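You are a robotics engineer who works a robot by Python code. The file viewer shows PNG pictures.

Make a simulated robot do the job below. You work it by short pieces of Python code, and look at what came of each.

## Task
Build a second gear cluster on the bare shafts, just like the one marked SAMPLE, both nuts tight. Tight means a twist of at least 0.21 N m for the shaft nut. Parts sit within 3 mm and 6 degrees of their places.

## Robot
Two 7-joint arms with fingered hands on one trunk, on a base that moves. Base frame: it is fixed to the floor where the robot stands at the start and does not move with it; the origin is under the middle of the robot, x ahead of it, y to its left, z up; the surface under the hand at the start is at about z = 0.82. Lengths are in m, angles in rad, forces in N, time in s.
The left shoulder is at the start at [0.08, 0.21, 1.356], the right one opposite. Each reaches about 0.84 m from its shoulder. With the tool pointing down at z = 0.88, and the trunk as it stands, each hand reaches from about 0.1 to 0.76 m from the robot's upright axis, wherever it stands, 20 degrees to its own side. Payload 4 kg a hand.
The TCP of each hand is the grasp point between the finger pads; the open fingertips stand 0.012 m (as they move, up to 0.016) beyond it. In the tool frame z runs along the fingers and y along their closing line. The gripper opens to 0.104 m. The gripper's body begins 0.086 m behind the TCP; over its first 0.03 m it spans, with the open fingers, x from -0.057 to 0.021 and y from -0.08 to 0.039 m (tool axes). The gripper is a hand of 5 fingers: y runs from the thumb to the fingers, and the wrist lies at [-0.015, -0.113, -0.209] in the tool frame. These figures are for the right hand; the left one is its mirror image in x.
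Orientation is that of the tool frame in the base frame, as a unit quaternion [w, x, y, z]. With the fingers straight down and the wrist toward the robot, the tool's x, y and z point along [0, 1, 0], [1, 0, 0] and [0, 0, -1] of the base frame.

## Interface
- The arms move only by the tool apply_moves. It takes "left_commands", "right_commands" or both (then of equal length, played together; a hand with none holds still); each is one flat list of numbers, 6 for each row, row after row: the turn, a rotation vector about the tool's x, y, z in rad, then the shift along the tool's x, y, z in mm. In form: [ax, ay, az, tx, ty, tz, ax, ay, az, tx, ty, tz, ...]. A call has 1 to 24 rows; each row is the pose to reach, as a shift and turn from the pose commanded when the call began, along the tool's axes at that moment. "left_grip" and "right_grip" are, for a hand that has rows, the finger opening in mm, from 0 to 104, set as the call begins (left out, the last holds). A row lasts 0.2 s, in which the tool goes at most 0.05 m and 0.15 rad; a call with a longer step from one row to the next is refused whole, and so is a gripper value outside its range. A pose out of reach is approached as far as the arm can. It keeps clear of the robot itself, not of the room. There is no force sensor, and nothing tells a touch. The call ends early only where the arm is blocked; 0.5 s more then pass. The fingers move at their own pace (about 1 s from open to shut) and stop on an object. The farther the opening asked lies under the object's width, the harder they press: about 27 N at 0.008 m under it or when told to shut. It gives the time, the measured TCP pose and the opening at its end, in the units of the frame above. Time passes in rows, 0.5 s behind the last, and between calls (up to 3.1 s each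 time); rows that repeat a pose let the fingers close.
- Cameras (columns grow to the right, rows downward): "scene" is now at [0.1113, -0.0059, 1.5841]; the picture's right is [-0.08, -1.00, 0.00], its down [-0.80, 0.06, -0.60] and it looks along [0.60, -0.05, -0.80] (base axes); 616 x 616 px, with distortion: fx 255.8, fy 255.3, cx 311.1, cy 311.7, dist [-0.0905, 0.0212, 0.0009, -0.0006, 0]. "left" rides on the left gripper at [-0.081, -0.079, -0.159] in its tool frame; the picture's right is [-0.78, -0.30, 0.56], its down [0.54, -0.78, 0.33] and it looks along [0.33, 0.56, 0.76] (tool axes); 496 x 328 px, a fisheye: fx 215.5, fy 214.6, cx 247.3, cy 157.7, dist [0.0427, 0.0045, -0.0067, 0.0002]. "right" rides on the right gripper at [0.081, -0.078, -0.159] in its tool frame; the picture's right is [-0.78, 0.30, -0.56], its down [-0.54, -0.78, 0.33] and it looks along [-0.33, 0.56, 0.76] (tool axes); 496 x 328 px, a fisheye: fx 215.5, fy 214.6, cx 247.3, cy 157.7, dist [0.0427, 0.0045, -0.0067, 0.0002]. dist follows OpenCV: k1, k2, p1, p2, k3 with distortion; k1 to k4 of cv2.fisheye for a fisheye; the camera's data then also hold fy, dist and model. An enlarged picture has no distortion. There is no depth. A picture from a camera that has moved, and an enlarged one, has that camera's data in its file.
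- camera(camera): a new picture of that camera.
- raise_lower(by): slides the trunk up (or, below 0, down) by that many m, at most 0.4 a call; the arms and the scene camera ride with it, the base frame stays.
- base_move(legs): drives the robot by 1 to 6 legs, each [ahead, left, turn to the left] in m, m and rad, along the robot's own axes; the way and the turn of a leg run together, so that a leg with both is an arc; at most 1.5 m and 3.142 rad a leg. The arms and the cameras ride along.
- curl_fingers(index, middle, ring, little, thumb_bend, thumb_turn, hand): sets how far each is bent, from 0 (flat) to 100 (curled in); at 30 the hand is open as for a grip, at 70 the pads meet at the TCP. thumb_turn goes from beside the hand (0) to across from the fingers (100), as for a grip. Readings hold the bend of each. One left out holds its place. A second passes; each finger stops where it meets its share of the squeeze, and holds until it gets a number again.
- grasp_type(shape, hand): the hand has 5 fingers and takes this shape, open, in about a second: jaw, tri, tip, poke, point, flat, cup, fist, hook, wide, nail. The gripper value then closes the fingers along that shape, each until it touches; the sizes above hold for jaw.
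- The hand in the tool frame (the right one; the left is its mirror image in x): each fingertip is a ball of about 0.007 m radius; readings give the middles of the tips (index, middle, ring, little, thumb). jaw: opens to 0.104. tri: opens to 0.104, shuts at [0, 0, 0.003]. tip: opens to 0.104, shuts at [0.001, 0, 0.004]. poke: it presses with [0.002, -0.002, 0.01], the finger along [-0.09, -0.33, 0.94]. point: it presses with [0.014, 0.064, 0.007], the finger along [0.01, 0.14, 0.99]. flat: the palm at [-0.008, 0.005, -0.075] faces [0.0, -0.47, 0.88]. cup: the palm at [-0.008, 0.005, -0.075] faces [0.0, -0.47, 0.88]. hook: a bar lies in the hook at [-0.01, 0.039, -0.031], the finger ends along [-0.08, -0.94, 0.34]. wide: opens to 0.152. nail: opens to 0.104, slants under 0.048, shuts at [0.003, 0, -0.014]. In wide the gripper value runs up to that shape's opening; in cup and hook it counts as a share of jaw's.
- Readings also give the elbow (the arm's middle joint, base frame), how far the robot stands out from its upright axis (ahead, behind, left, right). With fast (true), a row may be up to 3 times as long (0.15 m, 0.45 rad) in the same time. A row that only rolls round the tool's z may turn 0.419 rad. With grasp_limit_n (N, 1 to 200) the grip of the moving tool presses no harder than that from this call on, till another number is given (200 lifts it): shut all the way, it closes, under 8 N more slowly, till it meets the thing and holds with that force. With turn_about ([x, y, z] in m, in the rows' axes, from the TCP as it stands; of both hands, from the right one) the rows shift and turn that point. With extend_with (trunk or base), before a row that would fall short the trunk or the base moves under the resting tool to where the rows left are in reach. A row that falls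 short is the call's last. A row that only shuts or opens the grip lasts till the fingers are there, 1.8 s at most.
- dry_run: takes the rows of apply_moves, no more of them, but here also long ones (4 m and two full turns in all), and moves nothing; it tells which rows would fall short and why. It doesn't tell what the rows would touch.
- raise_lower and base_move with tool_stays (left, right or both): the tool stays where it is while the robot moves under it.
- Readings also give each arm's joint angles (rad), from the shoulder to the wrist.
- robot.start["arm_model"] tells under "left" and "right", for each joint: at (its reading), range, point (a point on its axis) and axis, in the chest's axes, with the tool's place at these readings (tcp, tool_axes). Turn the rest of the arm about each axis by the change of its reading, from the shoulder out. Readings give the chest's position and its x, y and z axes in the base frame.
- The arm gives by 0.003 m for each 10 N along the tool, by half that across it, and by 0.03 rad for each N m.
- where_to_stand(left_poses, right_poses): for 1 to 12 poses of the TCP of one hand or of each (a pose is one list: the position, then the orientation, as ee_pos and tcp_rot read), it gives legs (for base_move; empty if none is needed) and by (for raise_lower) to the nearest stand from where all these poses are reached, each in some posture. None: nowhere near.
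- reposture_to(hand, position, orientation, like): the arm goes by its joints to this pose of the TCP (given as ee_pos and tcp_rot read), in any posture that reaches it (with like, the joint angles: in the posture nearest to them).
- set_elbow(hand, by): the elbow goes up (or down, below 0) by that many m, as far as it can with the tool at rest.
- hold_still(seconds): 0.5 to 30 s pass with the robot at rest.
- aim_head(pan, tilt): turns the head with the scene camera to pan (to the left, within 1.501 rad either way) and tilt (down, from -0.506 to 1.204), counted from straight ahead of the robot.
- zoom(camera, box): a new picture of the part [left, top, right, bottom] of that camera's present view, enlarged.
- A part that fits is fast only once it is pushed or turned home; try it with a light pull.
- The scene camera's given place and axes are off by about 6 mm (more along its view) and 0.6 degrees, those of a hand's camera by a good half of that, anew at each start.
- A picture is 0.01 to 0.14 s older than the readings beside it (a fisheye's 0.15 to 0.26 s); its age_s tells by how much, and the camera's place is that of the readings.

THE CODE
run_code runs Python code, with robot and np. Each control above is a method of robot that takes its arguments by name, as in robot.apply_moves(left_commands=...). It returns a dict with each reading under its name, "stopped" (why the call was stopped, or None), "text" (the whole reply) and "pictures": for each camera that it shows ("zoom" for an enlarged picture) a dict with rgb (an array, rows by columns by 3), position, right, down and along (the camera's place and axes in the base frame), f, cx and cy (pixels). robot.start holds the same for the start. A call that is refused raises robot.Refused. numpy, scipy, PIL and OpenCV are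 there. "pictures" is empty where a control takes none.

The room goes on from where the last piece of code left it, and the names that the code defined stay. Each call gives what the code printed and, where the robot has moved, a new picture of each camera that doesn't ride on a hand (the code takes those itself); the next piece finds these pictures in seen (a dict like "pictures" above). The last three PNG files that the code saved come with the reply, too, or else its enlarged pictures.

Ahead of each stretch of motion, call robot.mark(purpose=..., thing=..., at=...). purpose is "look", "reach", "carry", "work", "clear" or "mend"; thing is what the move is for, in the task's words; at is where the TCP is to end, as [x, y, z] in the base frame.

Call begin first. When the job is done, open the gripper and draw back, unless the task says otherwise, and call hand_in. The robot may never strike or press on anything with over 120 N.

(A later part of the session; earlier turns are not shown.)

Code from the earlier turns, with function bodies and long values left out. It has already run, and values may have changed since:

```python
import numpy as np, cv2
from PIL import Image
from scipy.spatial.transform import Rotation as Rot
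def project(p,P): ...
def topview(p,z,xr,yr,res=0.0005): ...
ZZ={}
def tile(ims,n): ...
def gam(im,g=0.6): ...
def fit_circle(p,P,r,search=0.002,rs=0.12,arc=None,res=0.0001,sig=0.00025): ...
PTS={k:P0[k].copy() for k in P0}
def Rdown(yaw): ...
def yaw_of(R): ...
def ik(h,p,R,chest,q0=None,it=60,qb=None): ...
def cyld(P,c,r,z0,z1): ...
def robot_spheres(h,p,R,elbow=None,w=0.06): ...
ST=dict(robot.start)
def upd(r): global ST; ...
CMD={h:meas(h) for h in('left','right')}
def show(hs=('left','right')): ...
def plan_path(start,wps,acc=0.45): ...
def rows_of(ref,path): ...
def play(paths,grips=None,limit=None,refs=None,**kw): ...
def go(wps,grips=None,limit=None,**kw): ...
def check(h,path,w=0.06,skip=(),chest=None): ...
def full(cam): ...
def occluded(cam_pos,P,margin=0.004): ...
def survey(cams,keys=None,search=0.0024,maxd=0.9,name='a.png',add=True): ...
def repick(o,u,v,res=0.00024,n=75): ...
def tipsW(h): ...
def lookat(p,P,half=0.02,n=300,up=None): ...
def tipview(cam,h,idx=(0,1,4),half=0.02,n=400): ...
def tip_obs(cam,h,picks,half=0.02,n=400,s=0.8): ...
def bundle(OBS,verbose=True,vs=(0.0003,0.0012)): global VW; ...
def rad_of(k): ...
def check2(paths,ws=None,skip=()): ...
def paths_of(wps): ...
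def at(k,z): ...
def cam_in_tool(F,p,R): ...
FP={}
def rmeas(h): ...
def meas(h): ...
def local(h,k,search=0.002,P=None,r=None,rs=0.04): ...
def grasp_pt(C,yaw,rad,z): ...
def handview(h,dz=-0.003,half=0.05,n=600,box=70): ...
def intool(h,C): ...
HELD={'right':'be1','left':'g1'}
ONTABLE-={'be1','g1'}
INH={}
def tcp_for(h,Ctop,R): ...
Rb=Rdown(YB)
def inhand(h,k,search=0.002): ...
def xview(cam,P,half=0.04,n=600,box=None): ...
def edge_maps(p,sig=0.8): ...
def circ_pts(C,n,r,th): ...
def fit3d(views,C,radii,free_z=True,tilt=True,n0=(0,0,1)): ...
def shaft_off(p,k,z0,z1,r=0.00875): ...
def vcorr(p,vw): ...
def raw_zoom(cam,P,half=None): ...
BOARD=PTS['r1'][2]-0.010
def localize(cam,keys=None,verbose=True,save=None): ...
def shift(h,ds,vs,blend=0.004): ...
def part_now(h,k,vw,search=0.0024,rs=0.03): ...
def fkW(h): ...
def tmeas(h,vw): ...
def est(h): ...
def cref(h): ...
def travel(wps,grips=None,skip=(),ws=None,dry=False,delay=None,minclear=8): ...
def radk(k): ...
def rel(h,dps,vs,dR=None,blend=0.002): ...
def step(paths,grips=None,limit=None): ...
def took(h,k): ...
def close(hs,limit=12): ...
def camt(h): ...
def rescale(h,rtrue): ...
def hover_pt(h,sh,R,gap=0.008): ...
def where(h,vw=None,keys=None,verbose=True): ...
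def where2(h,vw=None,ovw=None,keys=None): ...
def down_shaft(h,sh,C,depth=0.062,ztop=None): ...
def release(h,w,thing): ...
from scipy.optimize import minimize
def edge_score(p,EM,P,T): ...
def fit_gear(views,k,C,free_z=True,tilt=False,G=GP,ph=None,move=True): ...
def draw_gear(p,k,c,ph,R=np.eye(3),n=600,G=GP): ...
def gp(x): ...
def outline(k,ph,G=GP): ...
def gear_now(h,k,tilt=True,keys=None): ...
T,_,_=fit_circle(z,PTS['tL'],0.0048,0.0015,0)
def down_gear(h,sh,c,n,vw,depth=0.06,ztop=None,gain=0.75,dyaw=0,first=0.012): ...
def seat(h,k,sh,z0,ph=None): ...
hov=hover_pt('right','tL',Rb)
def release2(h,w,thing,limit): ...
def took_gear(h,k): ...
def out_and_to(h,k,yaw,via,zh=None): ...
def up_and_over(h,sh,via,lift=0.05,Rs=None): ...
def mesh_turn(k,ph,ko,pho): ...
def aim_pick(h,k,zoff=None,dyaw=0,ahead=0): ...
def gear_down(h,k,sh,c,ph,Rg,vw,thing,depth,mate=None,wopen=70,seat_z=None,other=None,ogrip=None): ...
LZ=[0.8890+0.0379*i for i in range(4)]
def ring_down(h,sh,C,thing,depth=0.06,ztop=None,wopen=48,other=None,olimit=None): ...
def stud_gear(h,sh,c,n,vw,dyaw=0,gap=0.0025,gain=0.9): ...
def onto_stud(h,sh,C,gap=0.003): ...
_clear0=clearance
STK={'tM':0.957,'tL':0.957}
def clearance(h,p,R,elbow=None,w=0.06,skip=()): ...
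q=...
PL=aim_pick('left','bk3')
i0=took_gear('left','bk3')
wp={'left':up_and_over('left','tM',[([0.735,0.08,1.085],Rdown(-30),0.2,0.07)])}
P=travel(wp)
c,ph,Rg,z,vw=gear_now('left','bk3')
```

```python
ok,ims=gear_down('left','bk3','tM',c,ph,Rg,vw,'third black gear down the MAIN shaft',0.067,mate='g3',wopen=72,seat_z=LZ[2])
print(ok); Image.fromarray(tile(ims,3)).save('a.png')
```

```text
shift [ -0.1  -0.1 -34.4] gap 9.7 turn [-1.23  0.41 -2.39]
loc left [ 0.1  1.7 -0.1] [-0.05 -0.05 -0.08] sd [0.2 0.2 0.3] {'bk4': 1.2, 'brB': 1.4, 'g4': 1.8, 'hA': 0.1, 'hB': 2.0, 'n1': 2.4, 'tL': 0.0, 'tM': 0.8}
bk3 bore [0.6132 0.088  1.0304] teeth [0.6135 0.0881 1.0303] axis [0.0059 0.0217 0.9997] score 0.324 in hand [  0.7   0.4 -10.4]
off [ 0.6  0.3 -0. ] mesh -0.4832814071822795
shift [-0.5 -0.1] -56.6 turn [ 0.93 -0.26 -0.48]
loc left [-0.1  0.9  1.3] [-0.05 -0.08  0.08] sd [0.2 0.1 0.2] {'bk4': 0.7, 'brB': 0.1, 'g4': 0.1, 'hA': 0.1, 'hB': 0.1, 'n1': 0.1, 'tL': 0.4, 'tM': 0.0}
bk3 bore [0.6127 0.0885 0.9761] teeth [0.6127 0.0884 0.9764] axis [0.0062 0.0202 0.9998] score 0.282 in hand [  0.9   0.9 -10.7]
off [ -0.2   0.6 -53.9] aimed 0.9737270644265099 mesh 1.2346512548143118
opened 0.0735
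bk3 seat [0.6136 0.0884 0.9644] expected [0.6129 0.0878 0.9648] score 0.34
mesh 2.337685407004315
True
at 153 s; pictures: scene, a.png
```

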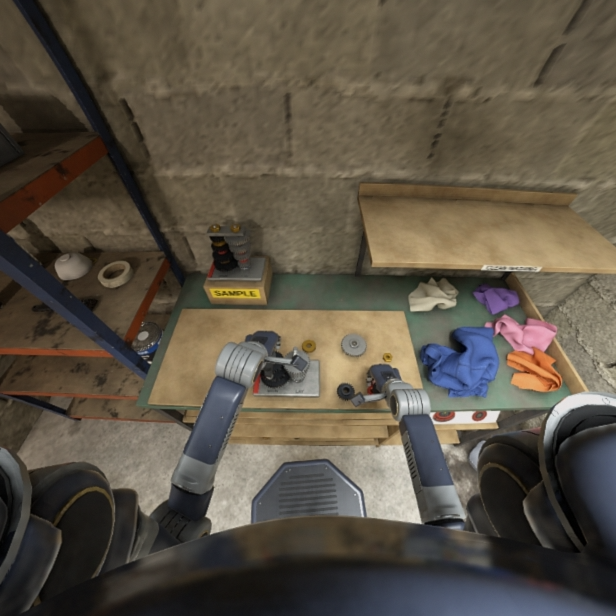

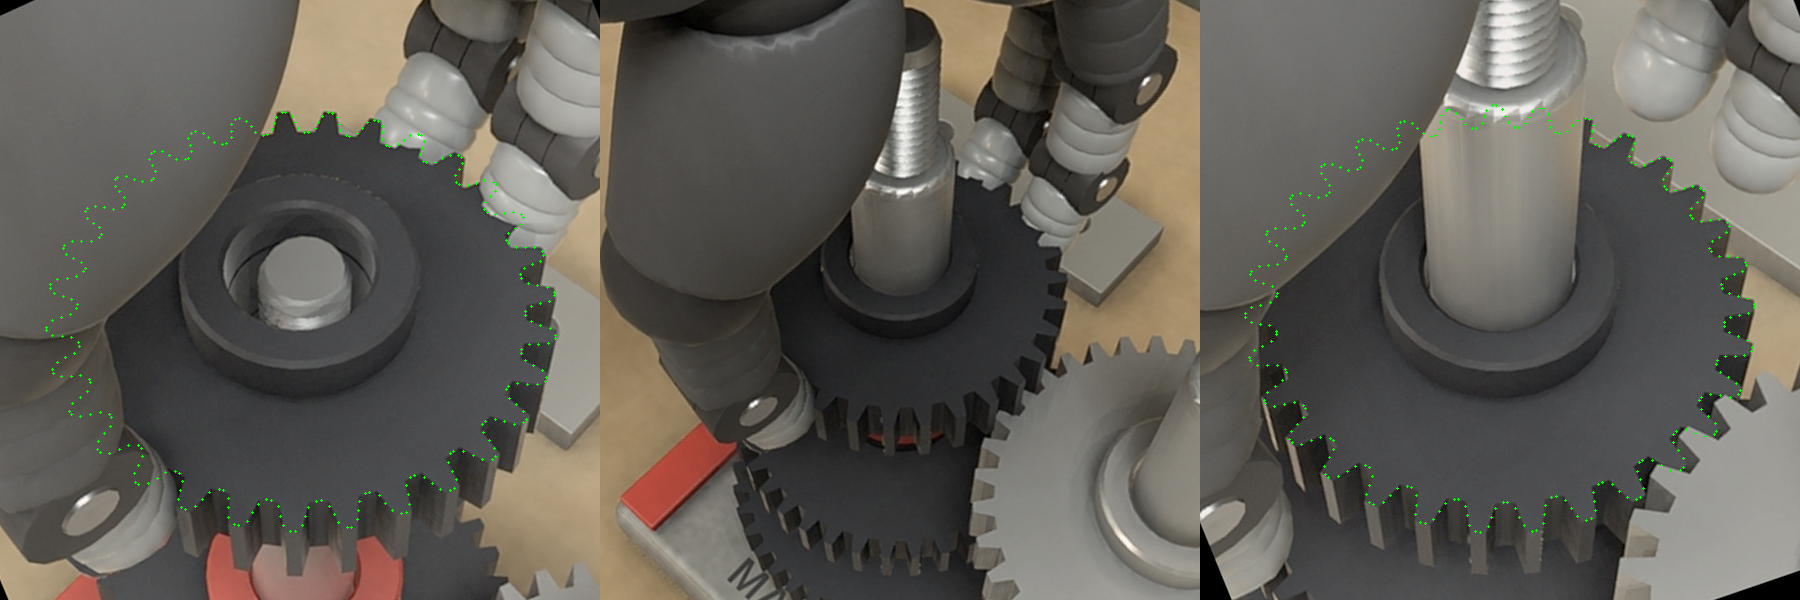

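```python
BC=(PTS['hA']+PTS['hB'])/2; BYAW=np.degrees(np.arctan2(*(PTS['hA']-PTS['hB'])[[1,0]]))-90; print(BC,BYAW)
zb=vcorr(ZZ['hB','right'],VW['right',15.5]); zb2=vcorr(ZZ['hA','left'],VW['left',15.5])
ims=[gam(topview(q,PTS['hA'][2],(BC[0]-0.04,BC[0]+0.04),(BC[1]-0.075,BC[1]+0.075),0.0002)) for q in (zb,zb2)]
Image.fromarray(np.hstack(ims)).save('a.png')
PTS['hC']=BC
wp={'left':out_and_to('left','hC',BYAW,[([0.70,0.135,1.055],Rdown(BYAW),0.2,0.04),([0.76,0.14,0.95],Rdown(BYAW),0.2,0.04)])}
P=travel(wp,{'left':54},dry=True)
q=ST['left_joint angles']
for p_,R_ in P['left'][5:]+[(at('hC',0.844),Rdown(BYAW))]:
    q,e,el,wr=ik('left',p_,R_,np.array(ST['chest position']),q); print(p_.round(3),el.round(3),clearance('left',p_,R_,el,0.054))
```

```text
[0.7445 0.1353 0.8436] -6.129451379186733
{'l:tM': 11, 'l:tL': 31, 'l:stack': 28} 13
NOT MOVED []
[0.69  0.128 1.05 ] [0.365 0.253 1.072] {'shelf': 218, 'sample': 168, 'tM': 46, 'tL': 103, 'stack': 174}
[0.718 0.136 1.024] [0.369 0.256 1.073] {'shelf': 215, 'sample': 141, 'tM': 67, 'tL': 119, 'stack': 152}
[0.737 0.138 0.99 ] [0.369 0.256 1.073] {'shelf': 212, 'sample': 122, 'tM': 75, 'tL': 114, 'stack': 125}
[0.753 0.139 0.954] [0.369 0.255 1.073] {'shelf': 214, 'sample': 107, 'tM': 76, 'tL': 88, 'stack': 101}
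[0.751 0.137 0.915] [0.358 0.253 1.069] {'shelf': 223, 'sample': 108, 'tM': 47, 'tL': 56, 'stack': 71}
[0.745 0.136 0.89 ] [0.349 0.252 1.067] {'shelf': 232, 'sample': 114, 'tM': 28, 'tL': 38, 'stack': 49}
[0.745 0.135 0.875] [0.347 0.251 1.066] {'shelf': 239, 'sample': 115, 'tM': 21, 'tL': 32, 'stack': 36}
[0.745 0.135 0.863] [0.346 0.251 1.066] {'shelf': 245, 'sample': 115, 'tM': 20, 'tL': 31, 'stack': 28}
[0.745 0.135 0.844] [0.346 0.251 1.066] {'shelf': 255, 'sample': 115, 'tM': 17, 'tL': 31, 'stack': 18}
at 153 s; pictures: a.png
```

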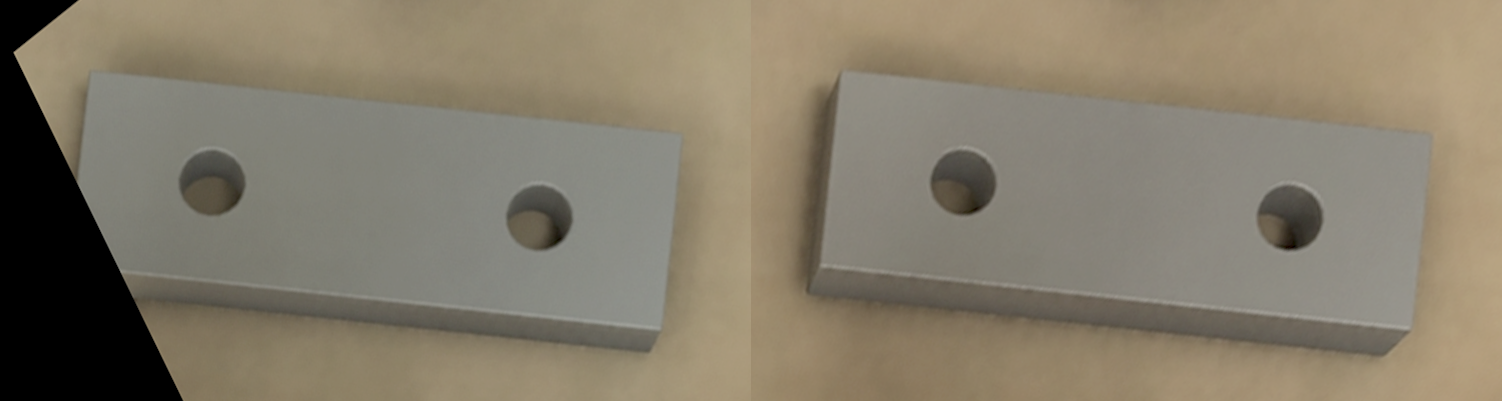

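```python
robot.mark(purpose='reach',thing='bridge',at=wp['left'][-1][0].tolist())
P=travel(wp,{'left':54})
vw=localize('left'); p,R=tmeas('left',vw); z=vcorr(raw_zoom('left',PTS['hB']),vw); print(fit_circle(z,PTS['hB'],0.0064,0.0016,0.03))
d=at('hC',BOARD+0.0108)-p; dyw=BYAW-yaw_of(R); print(d*1000,dyw)
PL=rel('left',[[d[0],d[1],d[2]*0.35],d],[0.05,0.05],Rot.from_euler('z',dyw,degrees=True).as_matrix(),blend=0.004); print(check2({'left':PL}))
Image.fromarray(handview('left',half=0.07,box=90)).save('a.png')
```

```text
{'l:tM': 11, 'l:tL': 31, 'l:stack': 28} 13
left [0.7423 0.1347 0.8612] yaw -6.26 z [-0.0009 -0.0003 -1.    ] w 0.0534 m-c [-2.3 -0.6 -1.8] [-0.02  0.05 -0.13] q [ 0.18  0.3  -0.49  1.26  0.   -0.9   0.23] el [0.3422, 0.2497, 1.0624]
t 155.6 chest [0.1953, 0.0196, 1.3559]
loc left [-0.5  0.3  1.9] [-0.01 -0.   -0.02] sd [0.2 0.2 0.2] {'brB': 0.0, 'hA': 0.0, 'hB': 0.0}
(array([0.7411, 0.1026, 0.8436]), np.float64(0.006616737274274678), np.float64(0.4074003677307733))
[  2.7452   0.2932 -19.0923] 0.10989422335881827
({'l:tM': 18, 'l:tL': 33, 'l:stack': 20}, 3)
at 156 s; pictures: scene, a.png
```

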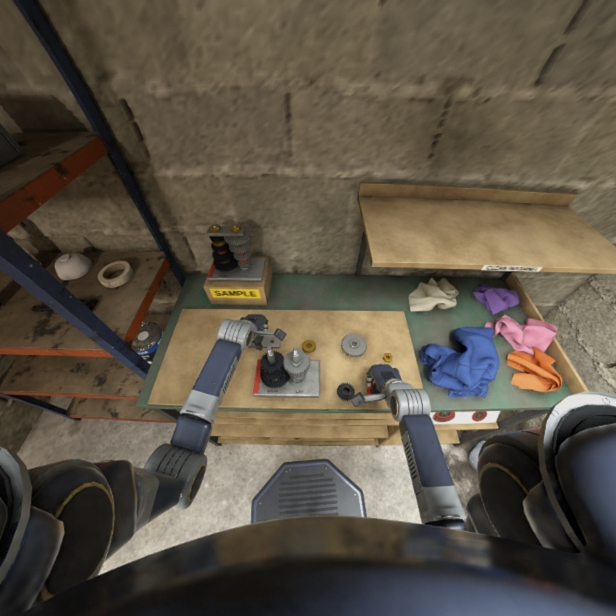

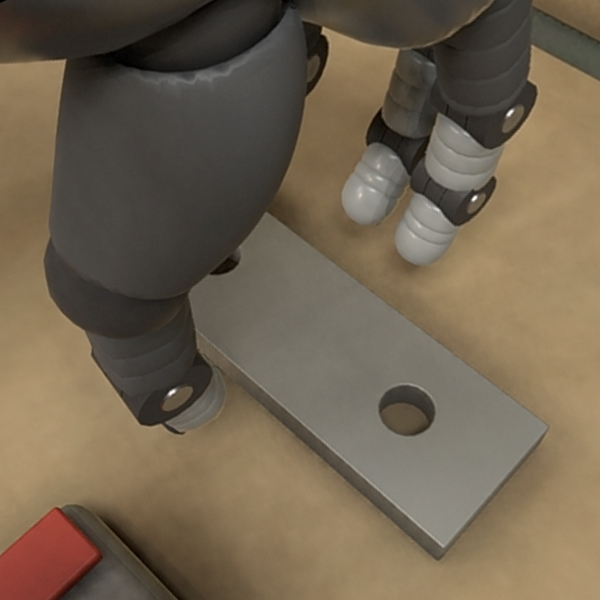

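```python
robot.mark(purpose='reach',thing='bridge',at=PL[-1][0].tolist())
step({'left':PL}); close(['left'],16); print(ST['left_grip_width'],ST['left_fingertips'])
HD=np.linalg.norm(PTS['tM']-PTS['tL'])/2
def bridge_model(L=0.0593,W=0.0196,rh=0.0066):
    P=[];T=[]
    for s in(-1,1):
        for y in np.linspace(-L,L,50)[1:-1]: P.append([s*W,y,0]);T.append([0,1,0])
        for x in np.linspace(-W,W,24)[1:-1]: P.append([x,s*L,0]);T.append([1,0,0])
        for t in np.linspace(0,2*np.pi,60,endpoint=False): P.append([rh*np.cos(t),s*HD+rh*np.sin(t),0]);T.append([-np.sin(t),np.cos(t),0])
    return np.array(P),np.array(T,float)
BM=list(bridge_model())
def fit_bridge(views,c0,R0,mask=(1,1,1,1,1,1)):
    mask=np.array(mask,float); x=np.zeros(6); ray_=c0-views[0]['position']; ray_/=-ray_[2]
    def pose(x):
        x=x*mask; return c0+(np.array([x[0],x[1],0])-ray_*x[2]*2)/1000,Rot.from_rotvec(x[3:]*0.02).as_matrix()@R0
    for sig,s in((4,0.8),(2,0.4),(1.2,0.15)):
        EM=[edge_maps(p,sig) for p in views]
        def sc(x):
            c,R=pose(x); return -sum(edge_score(p,e,c+BM[0]@R.T,BM[1]@R.T) for p,e in zip(views,EM))
        x=minimize(sc,x,method='Nelder-Mead',options=dict(initial_simplex=np.vstack([x,x+s*np.eye(6)]),xatol=0.01,fatol=1e-6,maxfev=900)).x
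    return (*pose(x),-sc(x))
def draw_bridge(p,c,R,n=800,half=0.065):
    v=lookat(p,c,half,n); im=gam(v['rgb'],0.8)
    for u in project(v,c+BM[0]@R.T): cv2.circle(im,(int(round(u[0])),int(round(u[1]))),1,(0,255,0),-1)
    return im
ONTABLE-={'hA','hB'}; HELD['left']='hC'
vw=localize('left'); p,R=tmeas('left',vw); z=vcorr(raw_zoom('left',p+[0,-0.018,0],64),vw)
Rz=lambda a:Rot.from_euler('z',a,degrees=True).as_matrix()
c,RBr,s=fit_bridge([z],BC,Rz(BYAW),(1,1,0,0,0,1)); print(c,Rot.from_matrix(RBr).as_euler('xyz',degrees=True),s)
c,RBr,s=fit_bridge([z],c,RBr); print(c,Rot.from_matrix(RBr).as_euler('xyz',degrees=True),s)
INH['left']=dict(c=R.T@(c-p),R=R.T@RBr); print(INH['left']['c']*1000)
Image.fromarray(draw_bridge(z,c,RBr)).save('a.png')
```

```text
0.034 [[-0.009, 0.0214, 0.0041], [0.0093, 0.0212, 0.0044], [0.0255, -0.0068, -0.0585], [0.0357, -0.008, -0.0635], [-0.0001, -0.0291, 0.0028]]
loc left [-0.5 -0.3  0. ] [-0.  0.  0.] sd [0.9 0.3 0.8] {'brB': 0.0}
[0.7433 0.1351 0.8436] [ 0.      0.     -7.0713] 0.27339735882193533
[0.7434 0.1349 0.8433] [-1.5679 -0.1695 -7.631 ] 0.2742934962566388
[-0.8229 -3.839   0.7541]
at 158 s; pictures: scene, a.png
```

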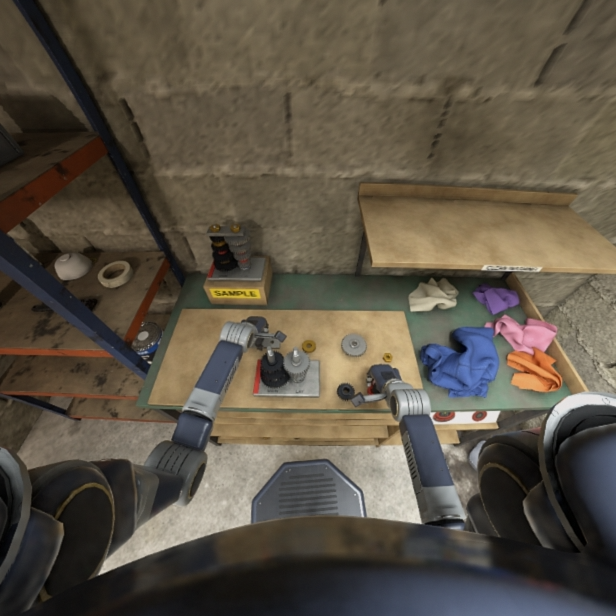

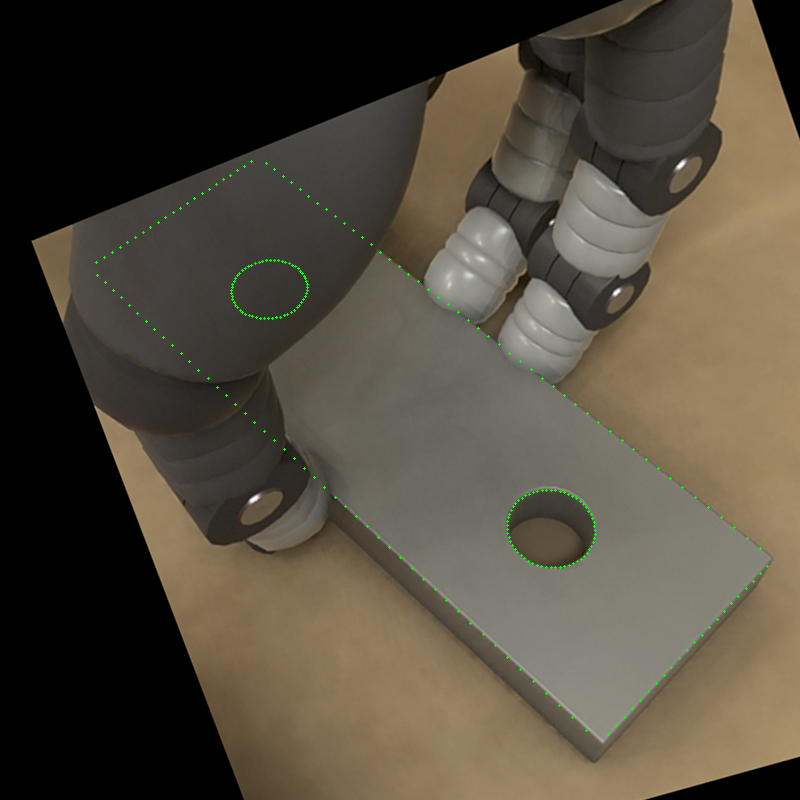

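```python
p,R=CMD['left']
wp={'left':[(p+[0.006,0.006,0.07],R,0.1,0.03),([0.70,0.30,1.0],Rdown(-20),0.2,0.06),([0.63,0.335,1.075],Rdown(-35),0.18)],
    'right':up_and_over('right','tL',[([0.59,-0.12,1.075],Rdown(-5),0.2,0.06)])}
robot.mark(purpose='carry',thing='last red spacer to the LAY shaft (left hand lifts the bridge)',at=wp['right'][-1][0].tolist())
P=travel(wp,delay={'right':1}); print(ST['left_fingertips'],ST['right_fingertips'])
C=where2('right',None,localize('left')); print('off',((C-PTS['tL'])*1000).round(1))
Image.fromarray(tile([handview('left',half=0.07,box=90),handview('right')],2)).save('a.png')
```

```text
{'l:tM': 22, 'l:tL': 35, 'l:stack': 27, 'r:shelf': 65, 'r:tM': 49, 'r:tL': 4} 15
left [0.6312 0.3345 1.0764] yaw -34.81 z [ 0.0011  0.0018 -1.    ] w 0.0321 m-c [ 1.2 -0.5  1.4] [ 0.1  -0.06  0.19] q [ 0.8   0.45 -0.25  1.84  0.74 -1.88 -0.79] el [0.3519, 0.3135, 1.079]
right [0.6135 0.0229 1.0488] yaw -4.66 z [-0.0034  0.0002 -1.    ] w 0.0217 m-c [-2.1  0.9 -1.5] [0.01 0.2  0.14] q [-0.44  0.34 -0.37  1.89 -0.37 -1.76  0.73] el [0.3504, -0.1644, 1.0681]
t 162.3 chest [0.1972, 0.0205, 1.357]
[[-0.009, 0.0214, 0.0041], [0.0081, 0.0213, 0.0028], [0.0253, -0.0045, -0.0659], [0.0372, -0.0049, -0.0714], [0.0, -0.0287, 0.0022]] [[0.0101, 0.011, 0.0052], [-0.0091, 0.0121, 0.0037], [-0.0245, -0.0043, -0.0655], [-0.0368, -0.006, -0.0705], [-0.0004, -0.0295, 0.0029]]
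loc left [-1.5 -0.8  0.5] [-0.05 -0.03 -0.03] sd [0.3 0.3 0.3] {'brB': 0.2, 'g4': 0.2, 'n1': 0.1, 'tM': 0.1}
loc right [ 0.6 -1.5 -0.3] [ 0.08  0.08 -0.04] sd [0.3 0.2 0.5] {'bk4': 0.2, 'brB': 0.2, 'tM': 0.1}
own [0.6061 0.0212 1.0468] r 9.37 by size [0.6056 0.0219 1.0482]
off [-1.2 -0.8 17.1]
at 162 s; pictures: scene, a.png
```

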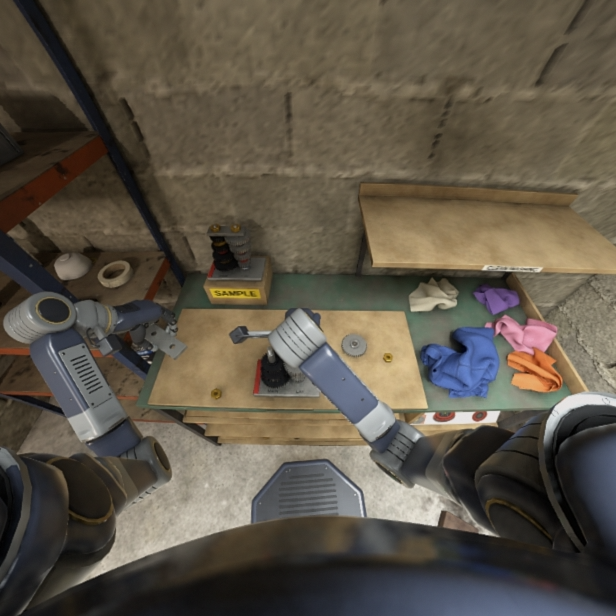

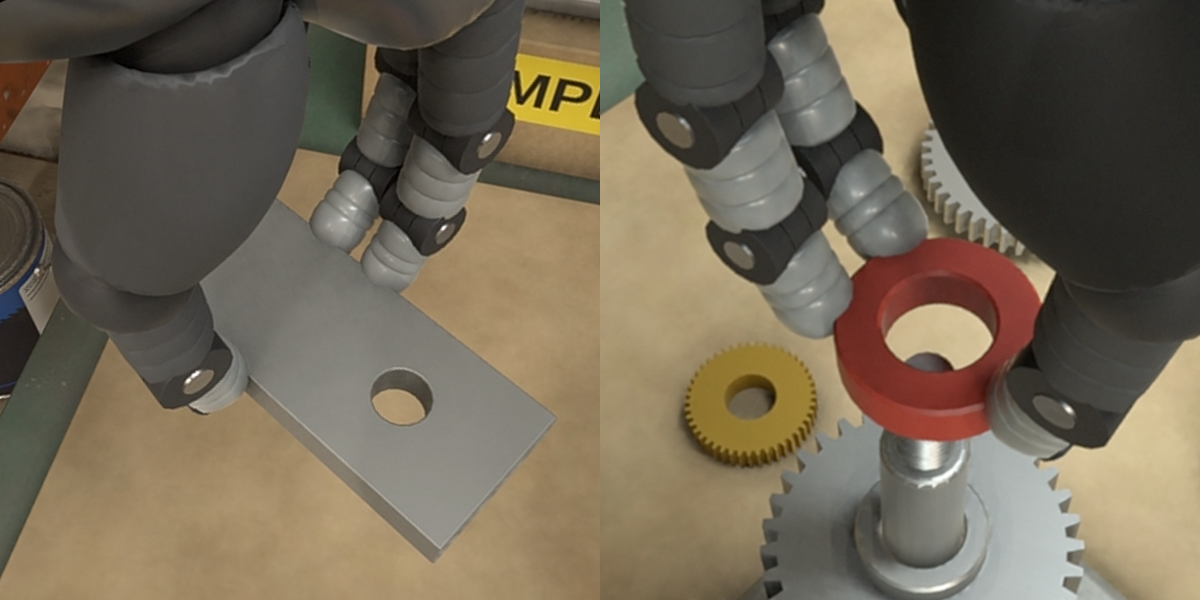

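```python
ok,ims=ring_down('right','tL',C,'last red spacer down the LAY shaft',depth=0.047,wopen=56)
ims.append(xview('right',PTS['tL']-[0,0,0.06],0.04)[1]); Image.fromarray(tile(ims,3)).save('a.png')
if ok:
    wp={'right':out_and_to('right','brB',64,[([0.67,-0.005,1.055],Rdown(18),0.22,0.04),([0.725,-0.022,0.94],Rdown(55),0.2,0.04)])}
    P=travel(wp,{'right':58},dry=True)
    q=ST['right_joint angles']
    for p_,R_ in P['right'][4:]+[(at('brB',0.844),Rdown(64))]:
        q,e,el,wr=ik('right',p_,R_,np.array(ST['chest position']),q); print(p_.round(3),round(yaw_of(R_)),wr.round(3),clearance('right',p_,R_,el,0.058))
```

```text
shift [  0.9   0.6 -32.3]
loc right [-0.8  0.2  4.4] [ 0.05  0.02 -0.06] sd [0.2 0.2 0.4] {'bk4': 0.2, 'brB': 0.2, 'tL': 0.2, 'tM': 0.2}
own [0.6071 0.0219 1.0196] r 9.39 by size [0.6065 0.0228 1.0213]
off [-0.3  0.1 -9.9]
shift [ 0.3 -0.1] -39.1
slip [ 0.   0.1 -0. ] 0.0217
opened 0.0566
{'r:shelf': -3, 'r:tM': 50, 'r:tL': 9, 'r:stack': 51} 16
NOT MOVED ['r:shelf']
[0.644 0.009 1.056] 7 [ 0.533 -0.019  1.266] {'shelf': 118, 'sample': 237, 'tM': 68, 'tL': 12, 'stack': 173}
[0.66  0.001 1.052] 14 [ 0.553 -0.041  1.261] {'shelf': 111, 'sample': 225, 'tM': 80, 'tL': 21, 'stack': 174}
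[ 0.673 -0.005  1.041] 21 [ 0.572 -0.06   1.25 ] {'shelf': 99, 'sample': 216, 'tM': 91, 'tL': 34, 'stack': 164}
[ 0.684 -0.009  1.025] 28 [ 0.59  -0.075  1.234] {'shelf': 83, 'sample': 208, 'tM': 103, 'tL': 48, 'stack': 149}
[ 0.694 -0.012  1.005] 34 [ 0.609 -0.089  1.214] {'shelf': 60, 'sample': 201, 'tM': 110, 'tL': 57, 'stack': 131}
[ 0.704 -0.015  0.984] 41 [ 0.628 -0.101  1.193] {'shelf': 35, 'sample': 194, 'tM': 114, 'tL': 68, 'stack': 115}
[ 0.713 -0.018  0.964] 47 [ 0.647 -0.112  1.173] {'shelf': 13, 'sample': 187, 'tM': 115, 'tL': 81, 'stack': 102}
[ 0.719 -0.02   0.945] 54 [ 0.665 -0.121  1.154] {'shelf': -3, 'sample': 184, 'tM': 117, 'tL': 76, 'stack': 92}
[ 0.72  -0.02   0.911] 60 [ 0.677 -0.126  1.12 ] {'shelf': 6, 'sample': 184, 'tM': 115, 'tL': 59, 'stack': 72}
[ 0.717 -0.019  0.89 ] 64 [ 0.681 -0.128  1.099] {'shelf': 21, 'sample': 185, 'tM': 110, 'tL': 55, 'stack': 59}
[ 0.717 -0.019  0.874] 64 [ 0.68  -0.127  1.084] {'shelf': 35, 'sample': 185, 'tM': 110, 'tL': 51, 'stack': 53}
[ 0.717 -0.019  0.863] 64 [ 0.68  -0.127  1.072] {'shelf': 46, 'sample': 185, 'tM': 110, 'tL': 50, 'stack': 51}
[ 0.717 -0.019  0.844] 64 [ 0.68  -0.127  1.053] {'shelf': 63, 'sample': 185, 'tM': 110, 'tL': 50, 'stack': 42}
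at 166 s; pictures: scene, a.png
```

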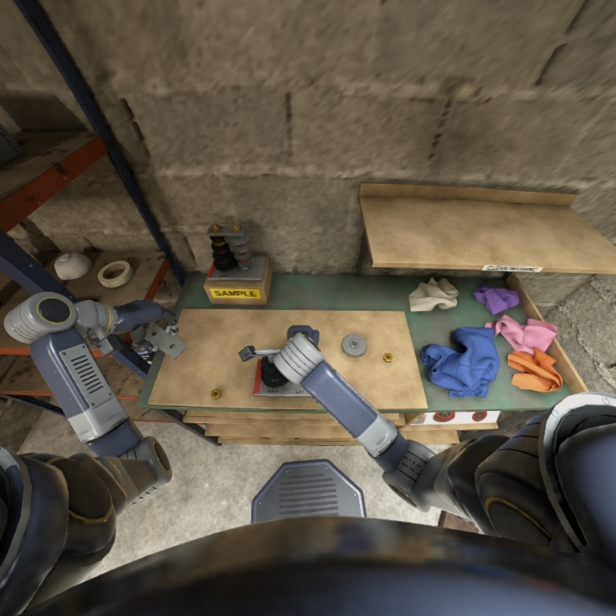

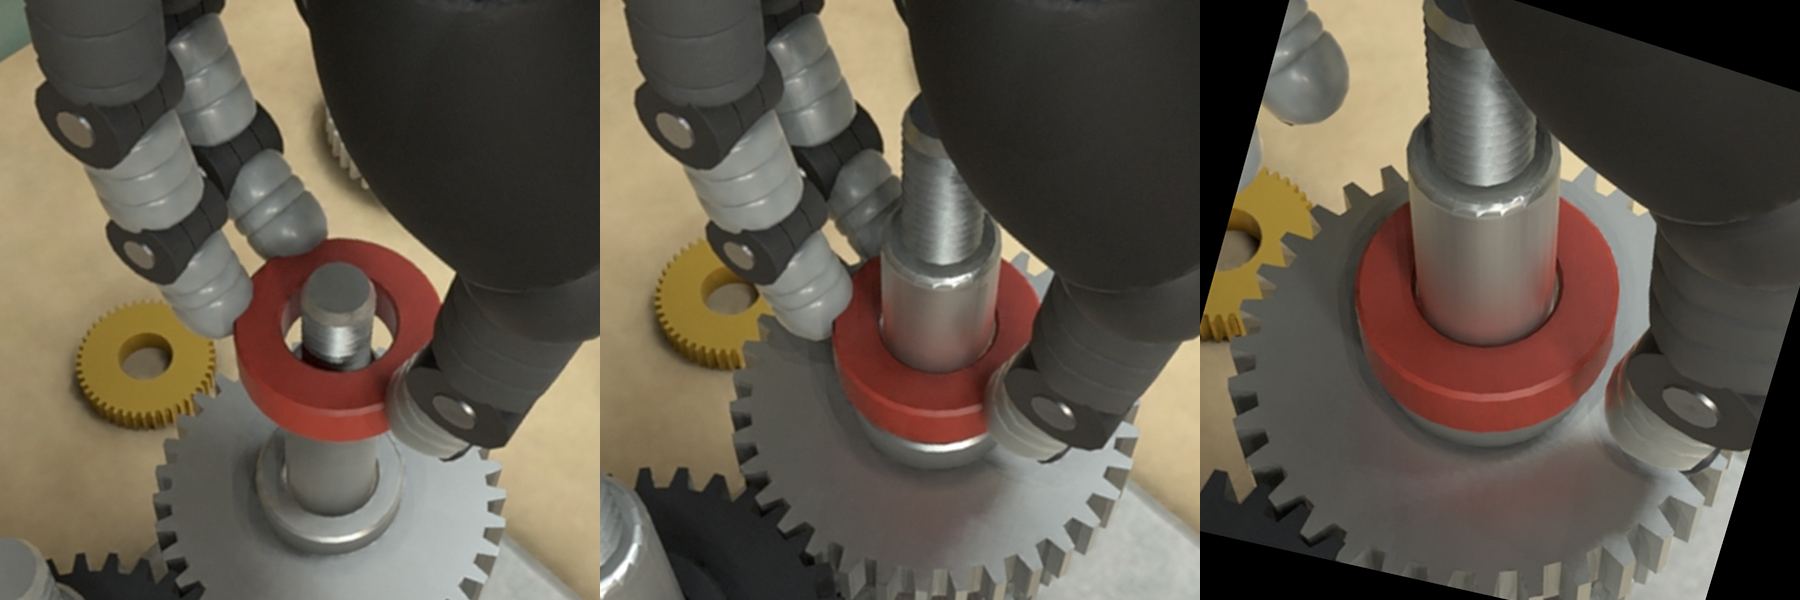

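```python
p,R=CMD['right']
wp={'right':[([p[0],p[1],1.058],Rb,0.15,0.015),([0.68,-0.005,1.055],Rdown(8),0.22,0.04),([0.718,-0.018,0.945],Rdown(33),0.2,0.03),(at('brB',0.885),Rdown(54),0.2,0.012),(at('brB',0.863),Rdown(54),0.08)]}
P=travel(wp,{'right':58},dry=True)
q=ST['right_joint angles']
for p_,R_ in P['right'][4:]+[(at('brB',0.844),Rdown(54))]:
    q,e,el,wr=ik('right',p_,R_,np.array(ST['chest position']),q); print(p_.round(3),round(yaw_of(R_)),wr.round(3),clearance('right',p_,R_,el,0.058))
robot.mark(purpose='reach',thing='second brass ring',at=wp['right'][-1][0].tolist())
P=travel(wp,{'right':58},minclear=15)
PR=aim_pick('right','brB'); print(check2({'right':PR}))
Image.fromarray(handview('right')).save('a.png')
```

```text
{'r:shelf': 29, 'r:tM': 50, 'r:tL': 9, 'r:stack': 50} 14
NOT MOVED []
[ 0.672 -0.001  1.048] 7 [ 0.562 -0.031  1.258] {'shelf': 107, 'sample': 216, 'tM': 80, 'tL': 25, 'stack': 171}
[ 0.689 -0.008  1.028] 14 [ 0.582 -0.05   1.237] {'shelf': 97, 'sample': 204, 'tM': 94, 'tL': 42, 'stack': 152}
[ 0.699 -0.012  0.999] 21 [ 0.598 -0.066  1.208] {'shelf': 82, 'sample': 196, 'tM': 101, 'tL': 49, 'stack': 125}
[ 0.71  -0.015  0.969] 27 [ 0.616 -0.081  1.179] {'shelf': 58, 'sample': 189, 'tM': 101, 'tL': 62, 'stack': 100}
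[ 0.716 -0.018  0.942] 34 [ 0.631 -0.094  1.151] {'shelf': 39, 'sample': 186, 'tM': 88, 'tL': 58, 'stack': 80}
[ 0.717 -0.018  0.922] 41 [ 0.642 -0.104  1.132] {'shelf': 30, 'sample': 184, 'tM': 86, 'tL': 43, 'stack': 68}
[ 0.717 -0.019  0.903] 48 [ 0.652 -0.113  1.112] {'shelf': 29, 'sample': 184, 'tM': 90, 'tL': 34, 'stack': 59}
[ 0.717 -0.019  0.888] 53 [ 0.66  -0.118  1.097] {'shelf': 33, 'sample': 185, 'tM': 96, 'tL': 34, 'stack': 54}
[ 0.717 -0.019  0.875] 54 [ 0.662 -0.119  1.084] {'shelf': 43, 'sample': 185, 'tM': 97, 'tL': 32, 'stack': 51}
[ 0.717 -0.019  0.863] 54 [ 0.662 -0.119  1.072] {'shelf': 52, 'sample': 185, 'tM': 96, 'tL': 31, 'stack': 50}
[ 0.717 -0.019  0.844] 54 [ 0.662 -0.119  1.053] {'shelf': 69, 'sample': 185, 'tM': 96, 'tL': 31, 'stack': 35}
{'r:shelf': 29, 'r:tM': 50, 'r:tL': 9, 'r:stack': 50} 14
right [ 0.7147 -0.0203  0.8612] yaw 54.03 z [-0.0029 -0.0032 -1.    ] w 0.0573 m-c [-1.8 -1.4 -1.8] [-0.18  0.16  0.03] q [-0.01  0.38 -0.25  1.14  0.56 -1.04 -0.85] el [0.3647, -0.1935, 1.0717]
t 170.0 chest [0.1975, 0.0201, 1.357]
loc right [ 0.7 -0.9  0.4] [-0.01  0.01 -0.  ] sd [0.3 0.3 1.2] {'brB': 0.0}
right brB seen [ 0.7165 -0.0189  0.8438] 9.19 shift [  0.7   1.8 -17.6]
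({'r:shelf': 60, 'r:tL': 29, 'r:stack': 36}, 2)
at 170 s; pictures: scene, a.png
```

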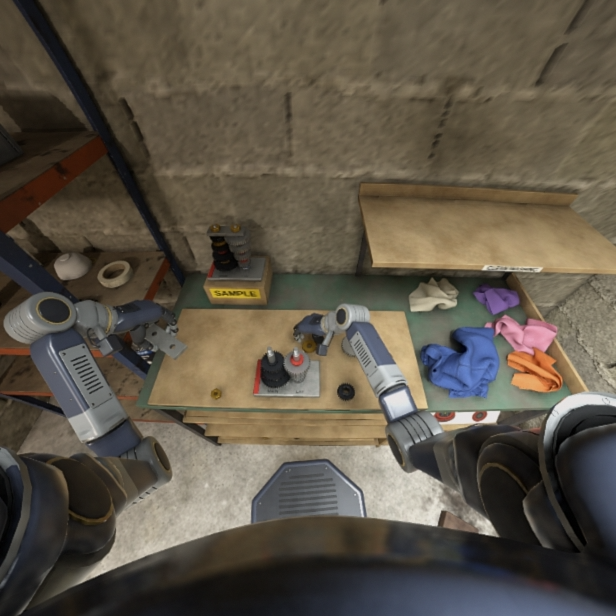

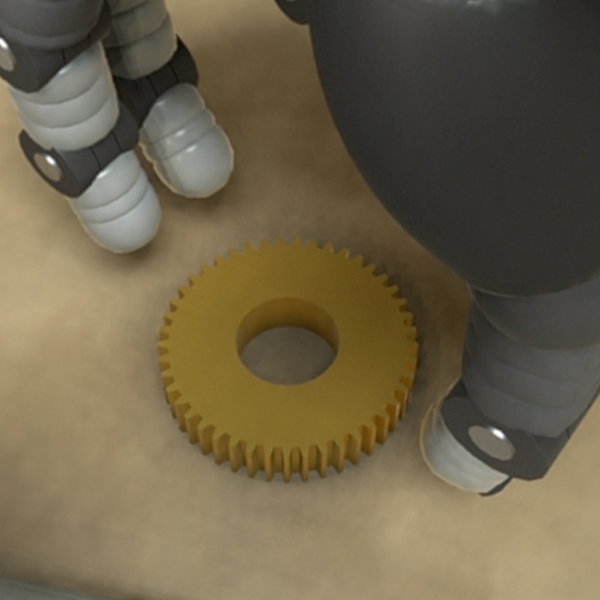

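```python
vw=localize('right'); p,R=tmeas('right',vw); z=vcorr(raw_zoom('right',PTS['brB']),vw); C,rr,s=fit_circle(z,PTS['brB'],0.0093,0.0008,0.03)
p=p+0.7*(z['position']-C)*(0.00931/rr-1); d=grasp_pt(C,yaw_of(R),0.0205,BOARD+0.0108)-p; print(d*1000)
PR=rel('right',[[d[0],d[1],d[2]*0.35],d],[0.05,0.05],blend=0.004)
robot.mark(purpose='reach',thing='second brass ring',at=PR[-1][0].tolist())
step({'right':PR}); close(['right'],12); print(ST['right_fingertips'])
def took(h,k,rtrue=None):
    ONTABLE.discard(k); HELD[h]=k; vw=localize(h); p,R=tmeas(h,vw); T=np.array(ST[h+'_fingertips']); y0=(T[:2,1].mean()+T[4,1])/2
    z=vcorr(raw_zoom(h,p),vw); P_=p+R@[0,y0,0]; P_[2]=PTS[k][2]; C,rr,s=fit_circle(z,P_,rad_of(k),0.0032,0.03)
    INH[h]=dict(c=R.T@(C-p),r=rr,n=R.T@[0,0,1]); print(h,k,'in hand',(INH[h]['c']*1000).round(2),round(rr*1000,2),'tcp over board %.1f'%(1000*(p[2]-BOARD)),'w',ST[h+'_grip_width'])
    if rtrue: rescale(h,rtrue)
took('right','brB',0.00931); i0=handview('right')
T=np.array(ST['right_fingertips']); assert 0.043<T[:2,1].mean()-T[4,1]<0.054
p,R=CMD['right']; hov=hover_pt('right','tM',Rb)
wp={'right':[(p+[0,0,0.04],R,0.1,0.015),([0.718,-0.016,0.945],Rdown(33),0.18,0.03),([0.69,0.03,1.075],Rdown(8),0.2,0.05),(hov+[0,0,0.028],Rb,0.2,0.015),(hov,Rb,0.08)]}
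robot.mark(purpose='carry',thing='second brass ring to the MAIN shaft',at=hov.tolist())
P=travel(wp,minclear=15)
C=where2('right',None,localize('left')); print('off',((C-PTS['tM'])*1000).round(1))
Image.fromarray(tile([i0,handview('right'),xview('left',PTS['tM'],0.05,box=60)[1]],3)).save('a.png')
```

```text
loc right [ 0.8 -0.9  0.4] [-0.01  0.01 -0.  ] sd [0.3 0.3 1.2] {'brB': 0.0}
[  1.6303   1.9604 -19.1886]
[[0.0103, 0.0246, 0.0044], [-0.009, 0.0274, 0.0033], [-0.0254, -0.0066, -0.0546], [-0.0368, -0.0088, -0.0619], [0.0, -0.0339, 0.0029]]
no landmarks
right brB in hand [-0.68 -1.59  0.05] 9.23 tcp over board 10.6 w 0.0445
in hand [-1.4002 -0.9023  1.5053]
Traceback (most recent call last):
  File "code74", line 12, in <module>
    T=np.array(ST['right_fingertips']); assert 0.043<T[:2,1].mean()-T[4,1]<0.054
                                               ^^^^^^^^^^^^^^^^^^^^^^^^^^^^^^^^^
AssertionError
at 172 s; pictures: scene, 1273_zoom.png, 1279_zoom.png, 1280_zoom.png
```

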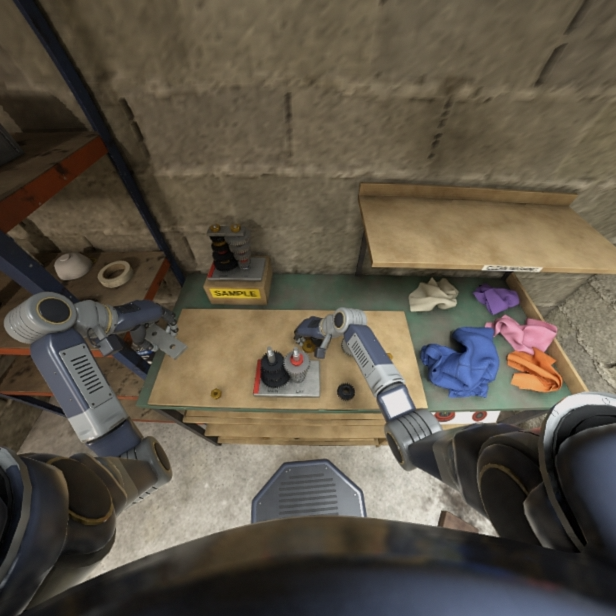

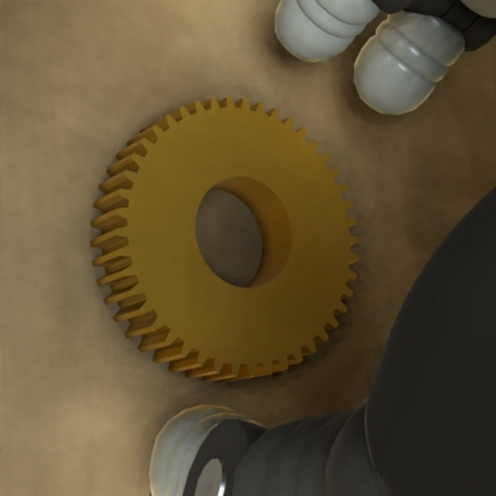

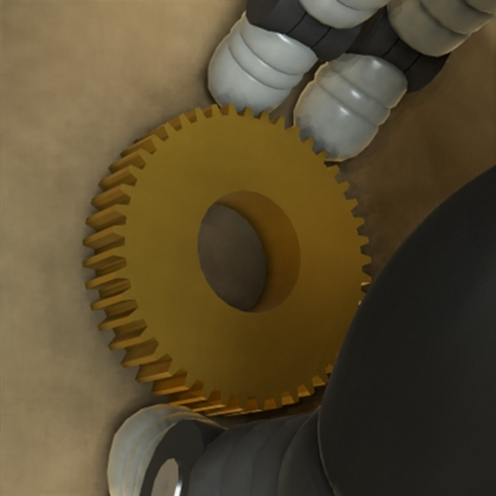

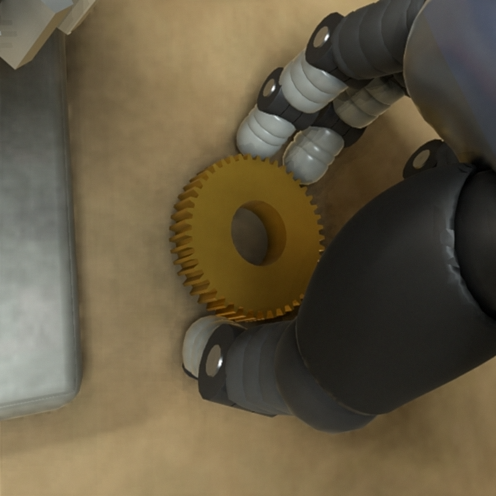

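```python
FP.clear(); show(['right']); print(rmeas('right')[0],ST['right_bend'])
print(robot.dry_run(right_commands=[0,0,0,0,0,0])['text'])
Image.fromarray(tile([handview('right'),xview('scene',meas('right')[0],0.05,box=30)[1]],2)).save('a.png')
```

```text
right [ 0.7163 -0.0174  0.8439] yaw 54.01 z [-0.0019 -0.0063 -1.    ] w 0.0445 m-c [-1.9 -0.5  0.1] [-0.36  0.11  0.01] q [-0.03  0.39 -0.25  1.06  0.58 -0.98 -0.87] el [0.3702, -0.1928, 1.0744]
t 172.4 chest [0.1968, 0.02, 1.3571]
[ 0.7178 -0.0184  0.8436] [56.0, 55.0, 95.0, 96.0, 51.0, 100.0]
every row is in reach
right fingertips at the last pose, as now bent (base frame): [[0.725, 0.008, 0.839], [0.741, -0.001, 0.839], [0.734, -0.038, 0.898], [0.742, -0.046, 0.905], [0.698, -0.045, 0.84]]
at 172 s; pictures: scene, a.png
```

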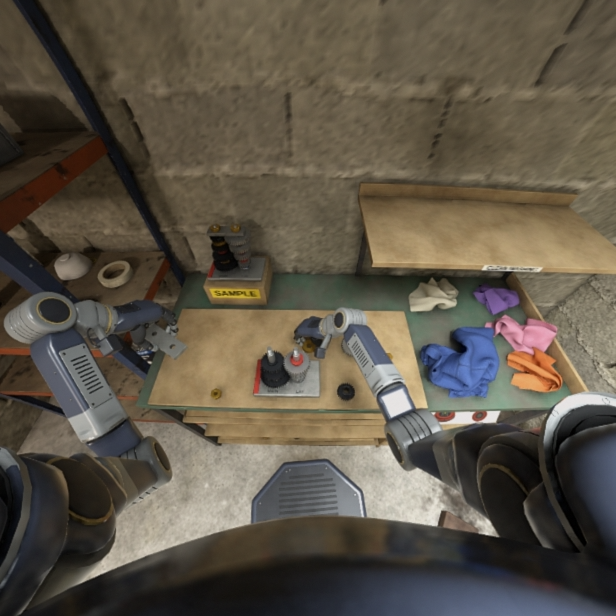

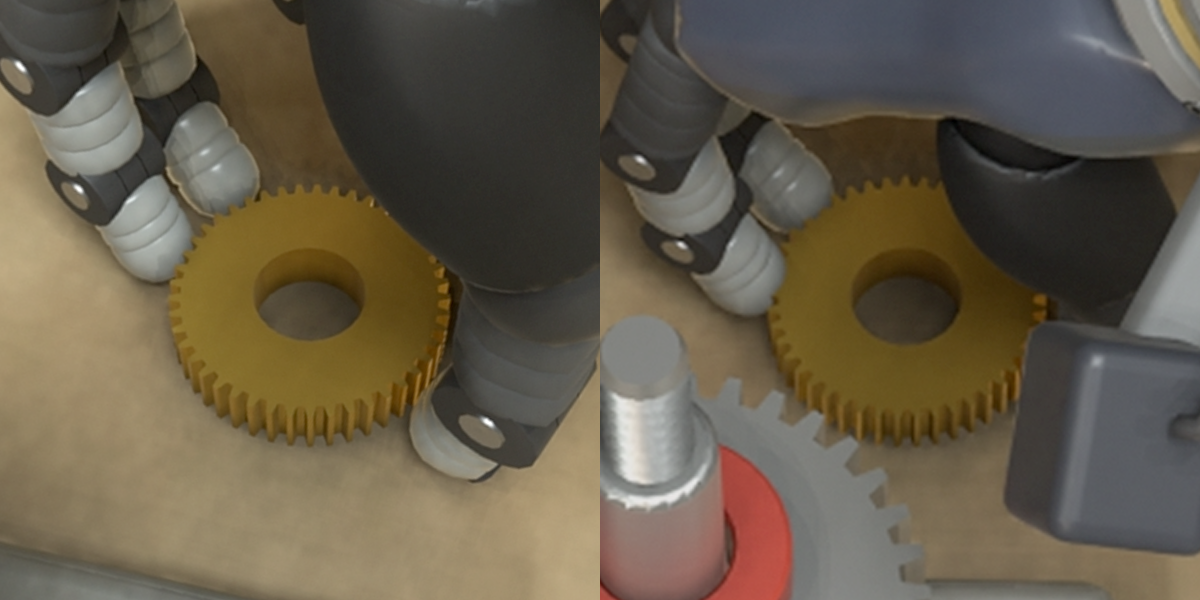

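```python
p,R=CMD['right']
robot.mark(purpose='mend',thing='second brass ring',at=(p+[0,0,0.0015]).tolist())
step({'right':[(p+[0,0,0.0015],R)]*4},{'right':0},12); print(ST['right_fingertips'],ST['right_grip_width'])
took('right','brB',0.00931); Image.fromarray(handview('right')).save('a.png')
```

```text
[[0.0095, 0.0202, 0.0039], [-0.0084, 0.0213, 0.0042], [-0.0247, -0.0062, -0.0617], [-0.0359, -0.0079, -0.069], [0.0001, -0.0293, 0.0027]] 0.033
no landmarks
right brB in hand [-0.71 -3.42  0.06] 9.22 tcp over board 10.6 w 0.033
in hand [-1.4638 -2.7246  1.5668]
at 174 s; pictures: scene, a.png
```

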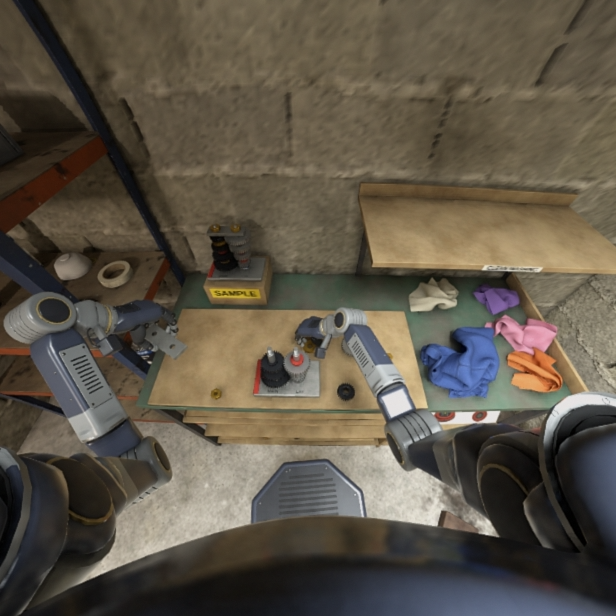

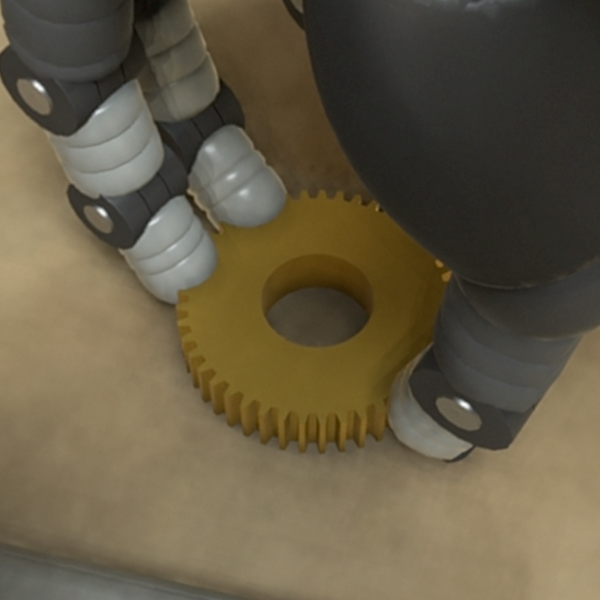

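```python
INH['right']['c']=(INH['right']['c']+np.array([-0.71,-3.42,0.06])/1000)/2; INH['right']['r']=0.00927
p,R=CMD['right']; hov=hover_pt('right','tM',Rb)
wp={'right':[(p+[0,0,0.04],R,0.1,0.015),([0.718,-0.016,0.945],Rdown(33),0.18,0.03),([0.69,0.03,1.075],Rdown(8),0.2,0.05),(hov+[0,0,0.028],Rb,0.2,0.015),(hov,Rb,0.08)]}
robot.mark(purpose='carry',thing='second brass ring to the MAIN shaft',at=hov.tolist())
P=travel(wp,minclear=15)
vl=localize('left'); C=where2('right',None,vl); print('off',((C-PTS['tM'])*1000).round(1))
Image.fromarray(tile([handview('right'),xview('left',PTS['tM'],0.05,box=60)[1]],2)).save('a.png')
```

```text
{'r:shelf': 29, 'r:tM': 8, 'r:tL': 29, 'r:stack': 48} 14
right [0.6164 0.0877 1.0484] yaw -4.78 z [ 0.0009  0.0034 -1.    ] w 0.0304 m-c [ 0.4 -0.9 -1.2] [ 0.2  -0.05  0.02] q [-0.56  0.48 -0.41  1.7  -0.37 -1.77  0.9 ] el [0.3821, -0.1329, 1.0815]
t 177.7 chest [0.1973, 0.0208, 1.3573]
loc left [-0.  -0.1  3.1] [-0.01  0.01 -0.06] sd [0.3 0.4 0.4] {'g4': 0.1, 'n1': 0.8, 'tM': 0.1}
loc right [-0.1 -0.4 -0.7] [0.08 0.02 0.  ] sd [0.2 0.3 0.3] {'bk4': 0.2, 'n1': 0.1, 'n2': 0.1, 'tM': 0.3}
own [0.6133 0.0858 1.0469] r 9.29 by size [0.6132 0.086  1.0472] two views [0.6132 0.087  1.0493] [np.float64(0.86), np.float64(0.86)]
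off [ 0.4 -1.9 16.7]
at 178 s; pictures: scene, a.png
```

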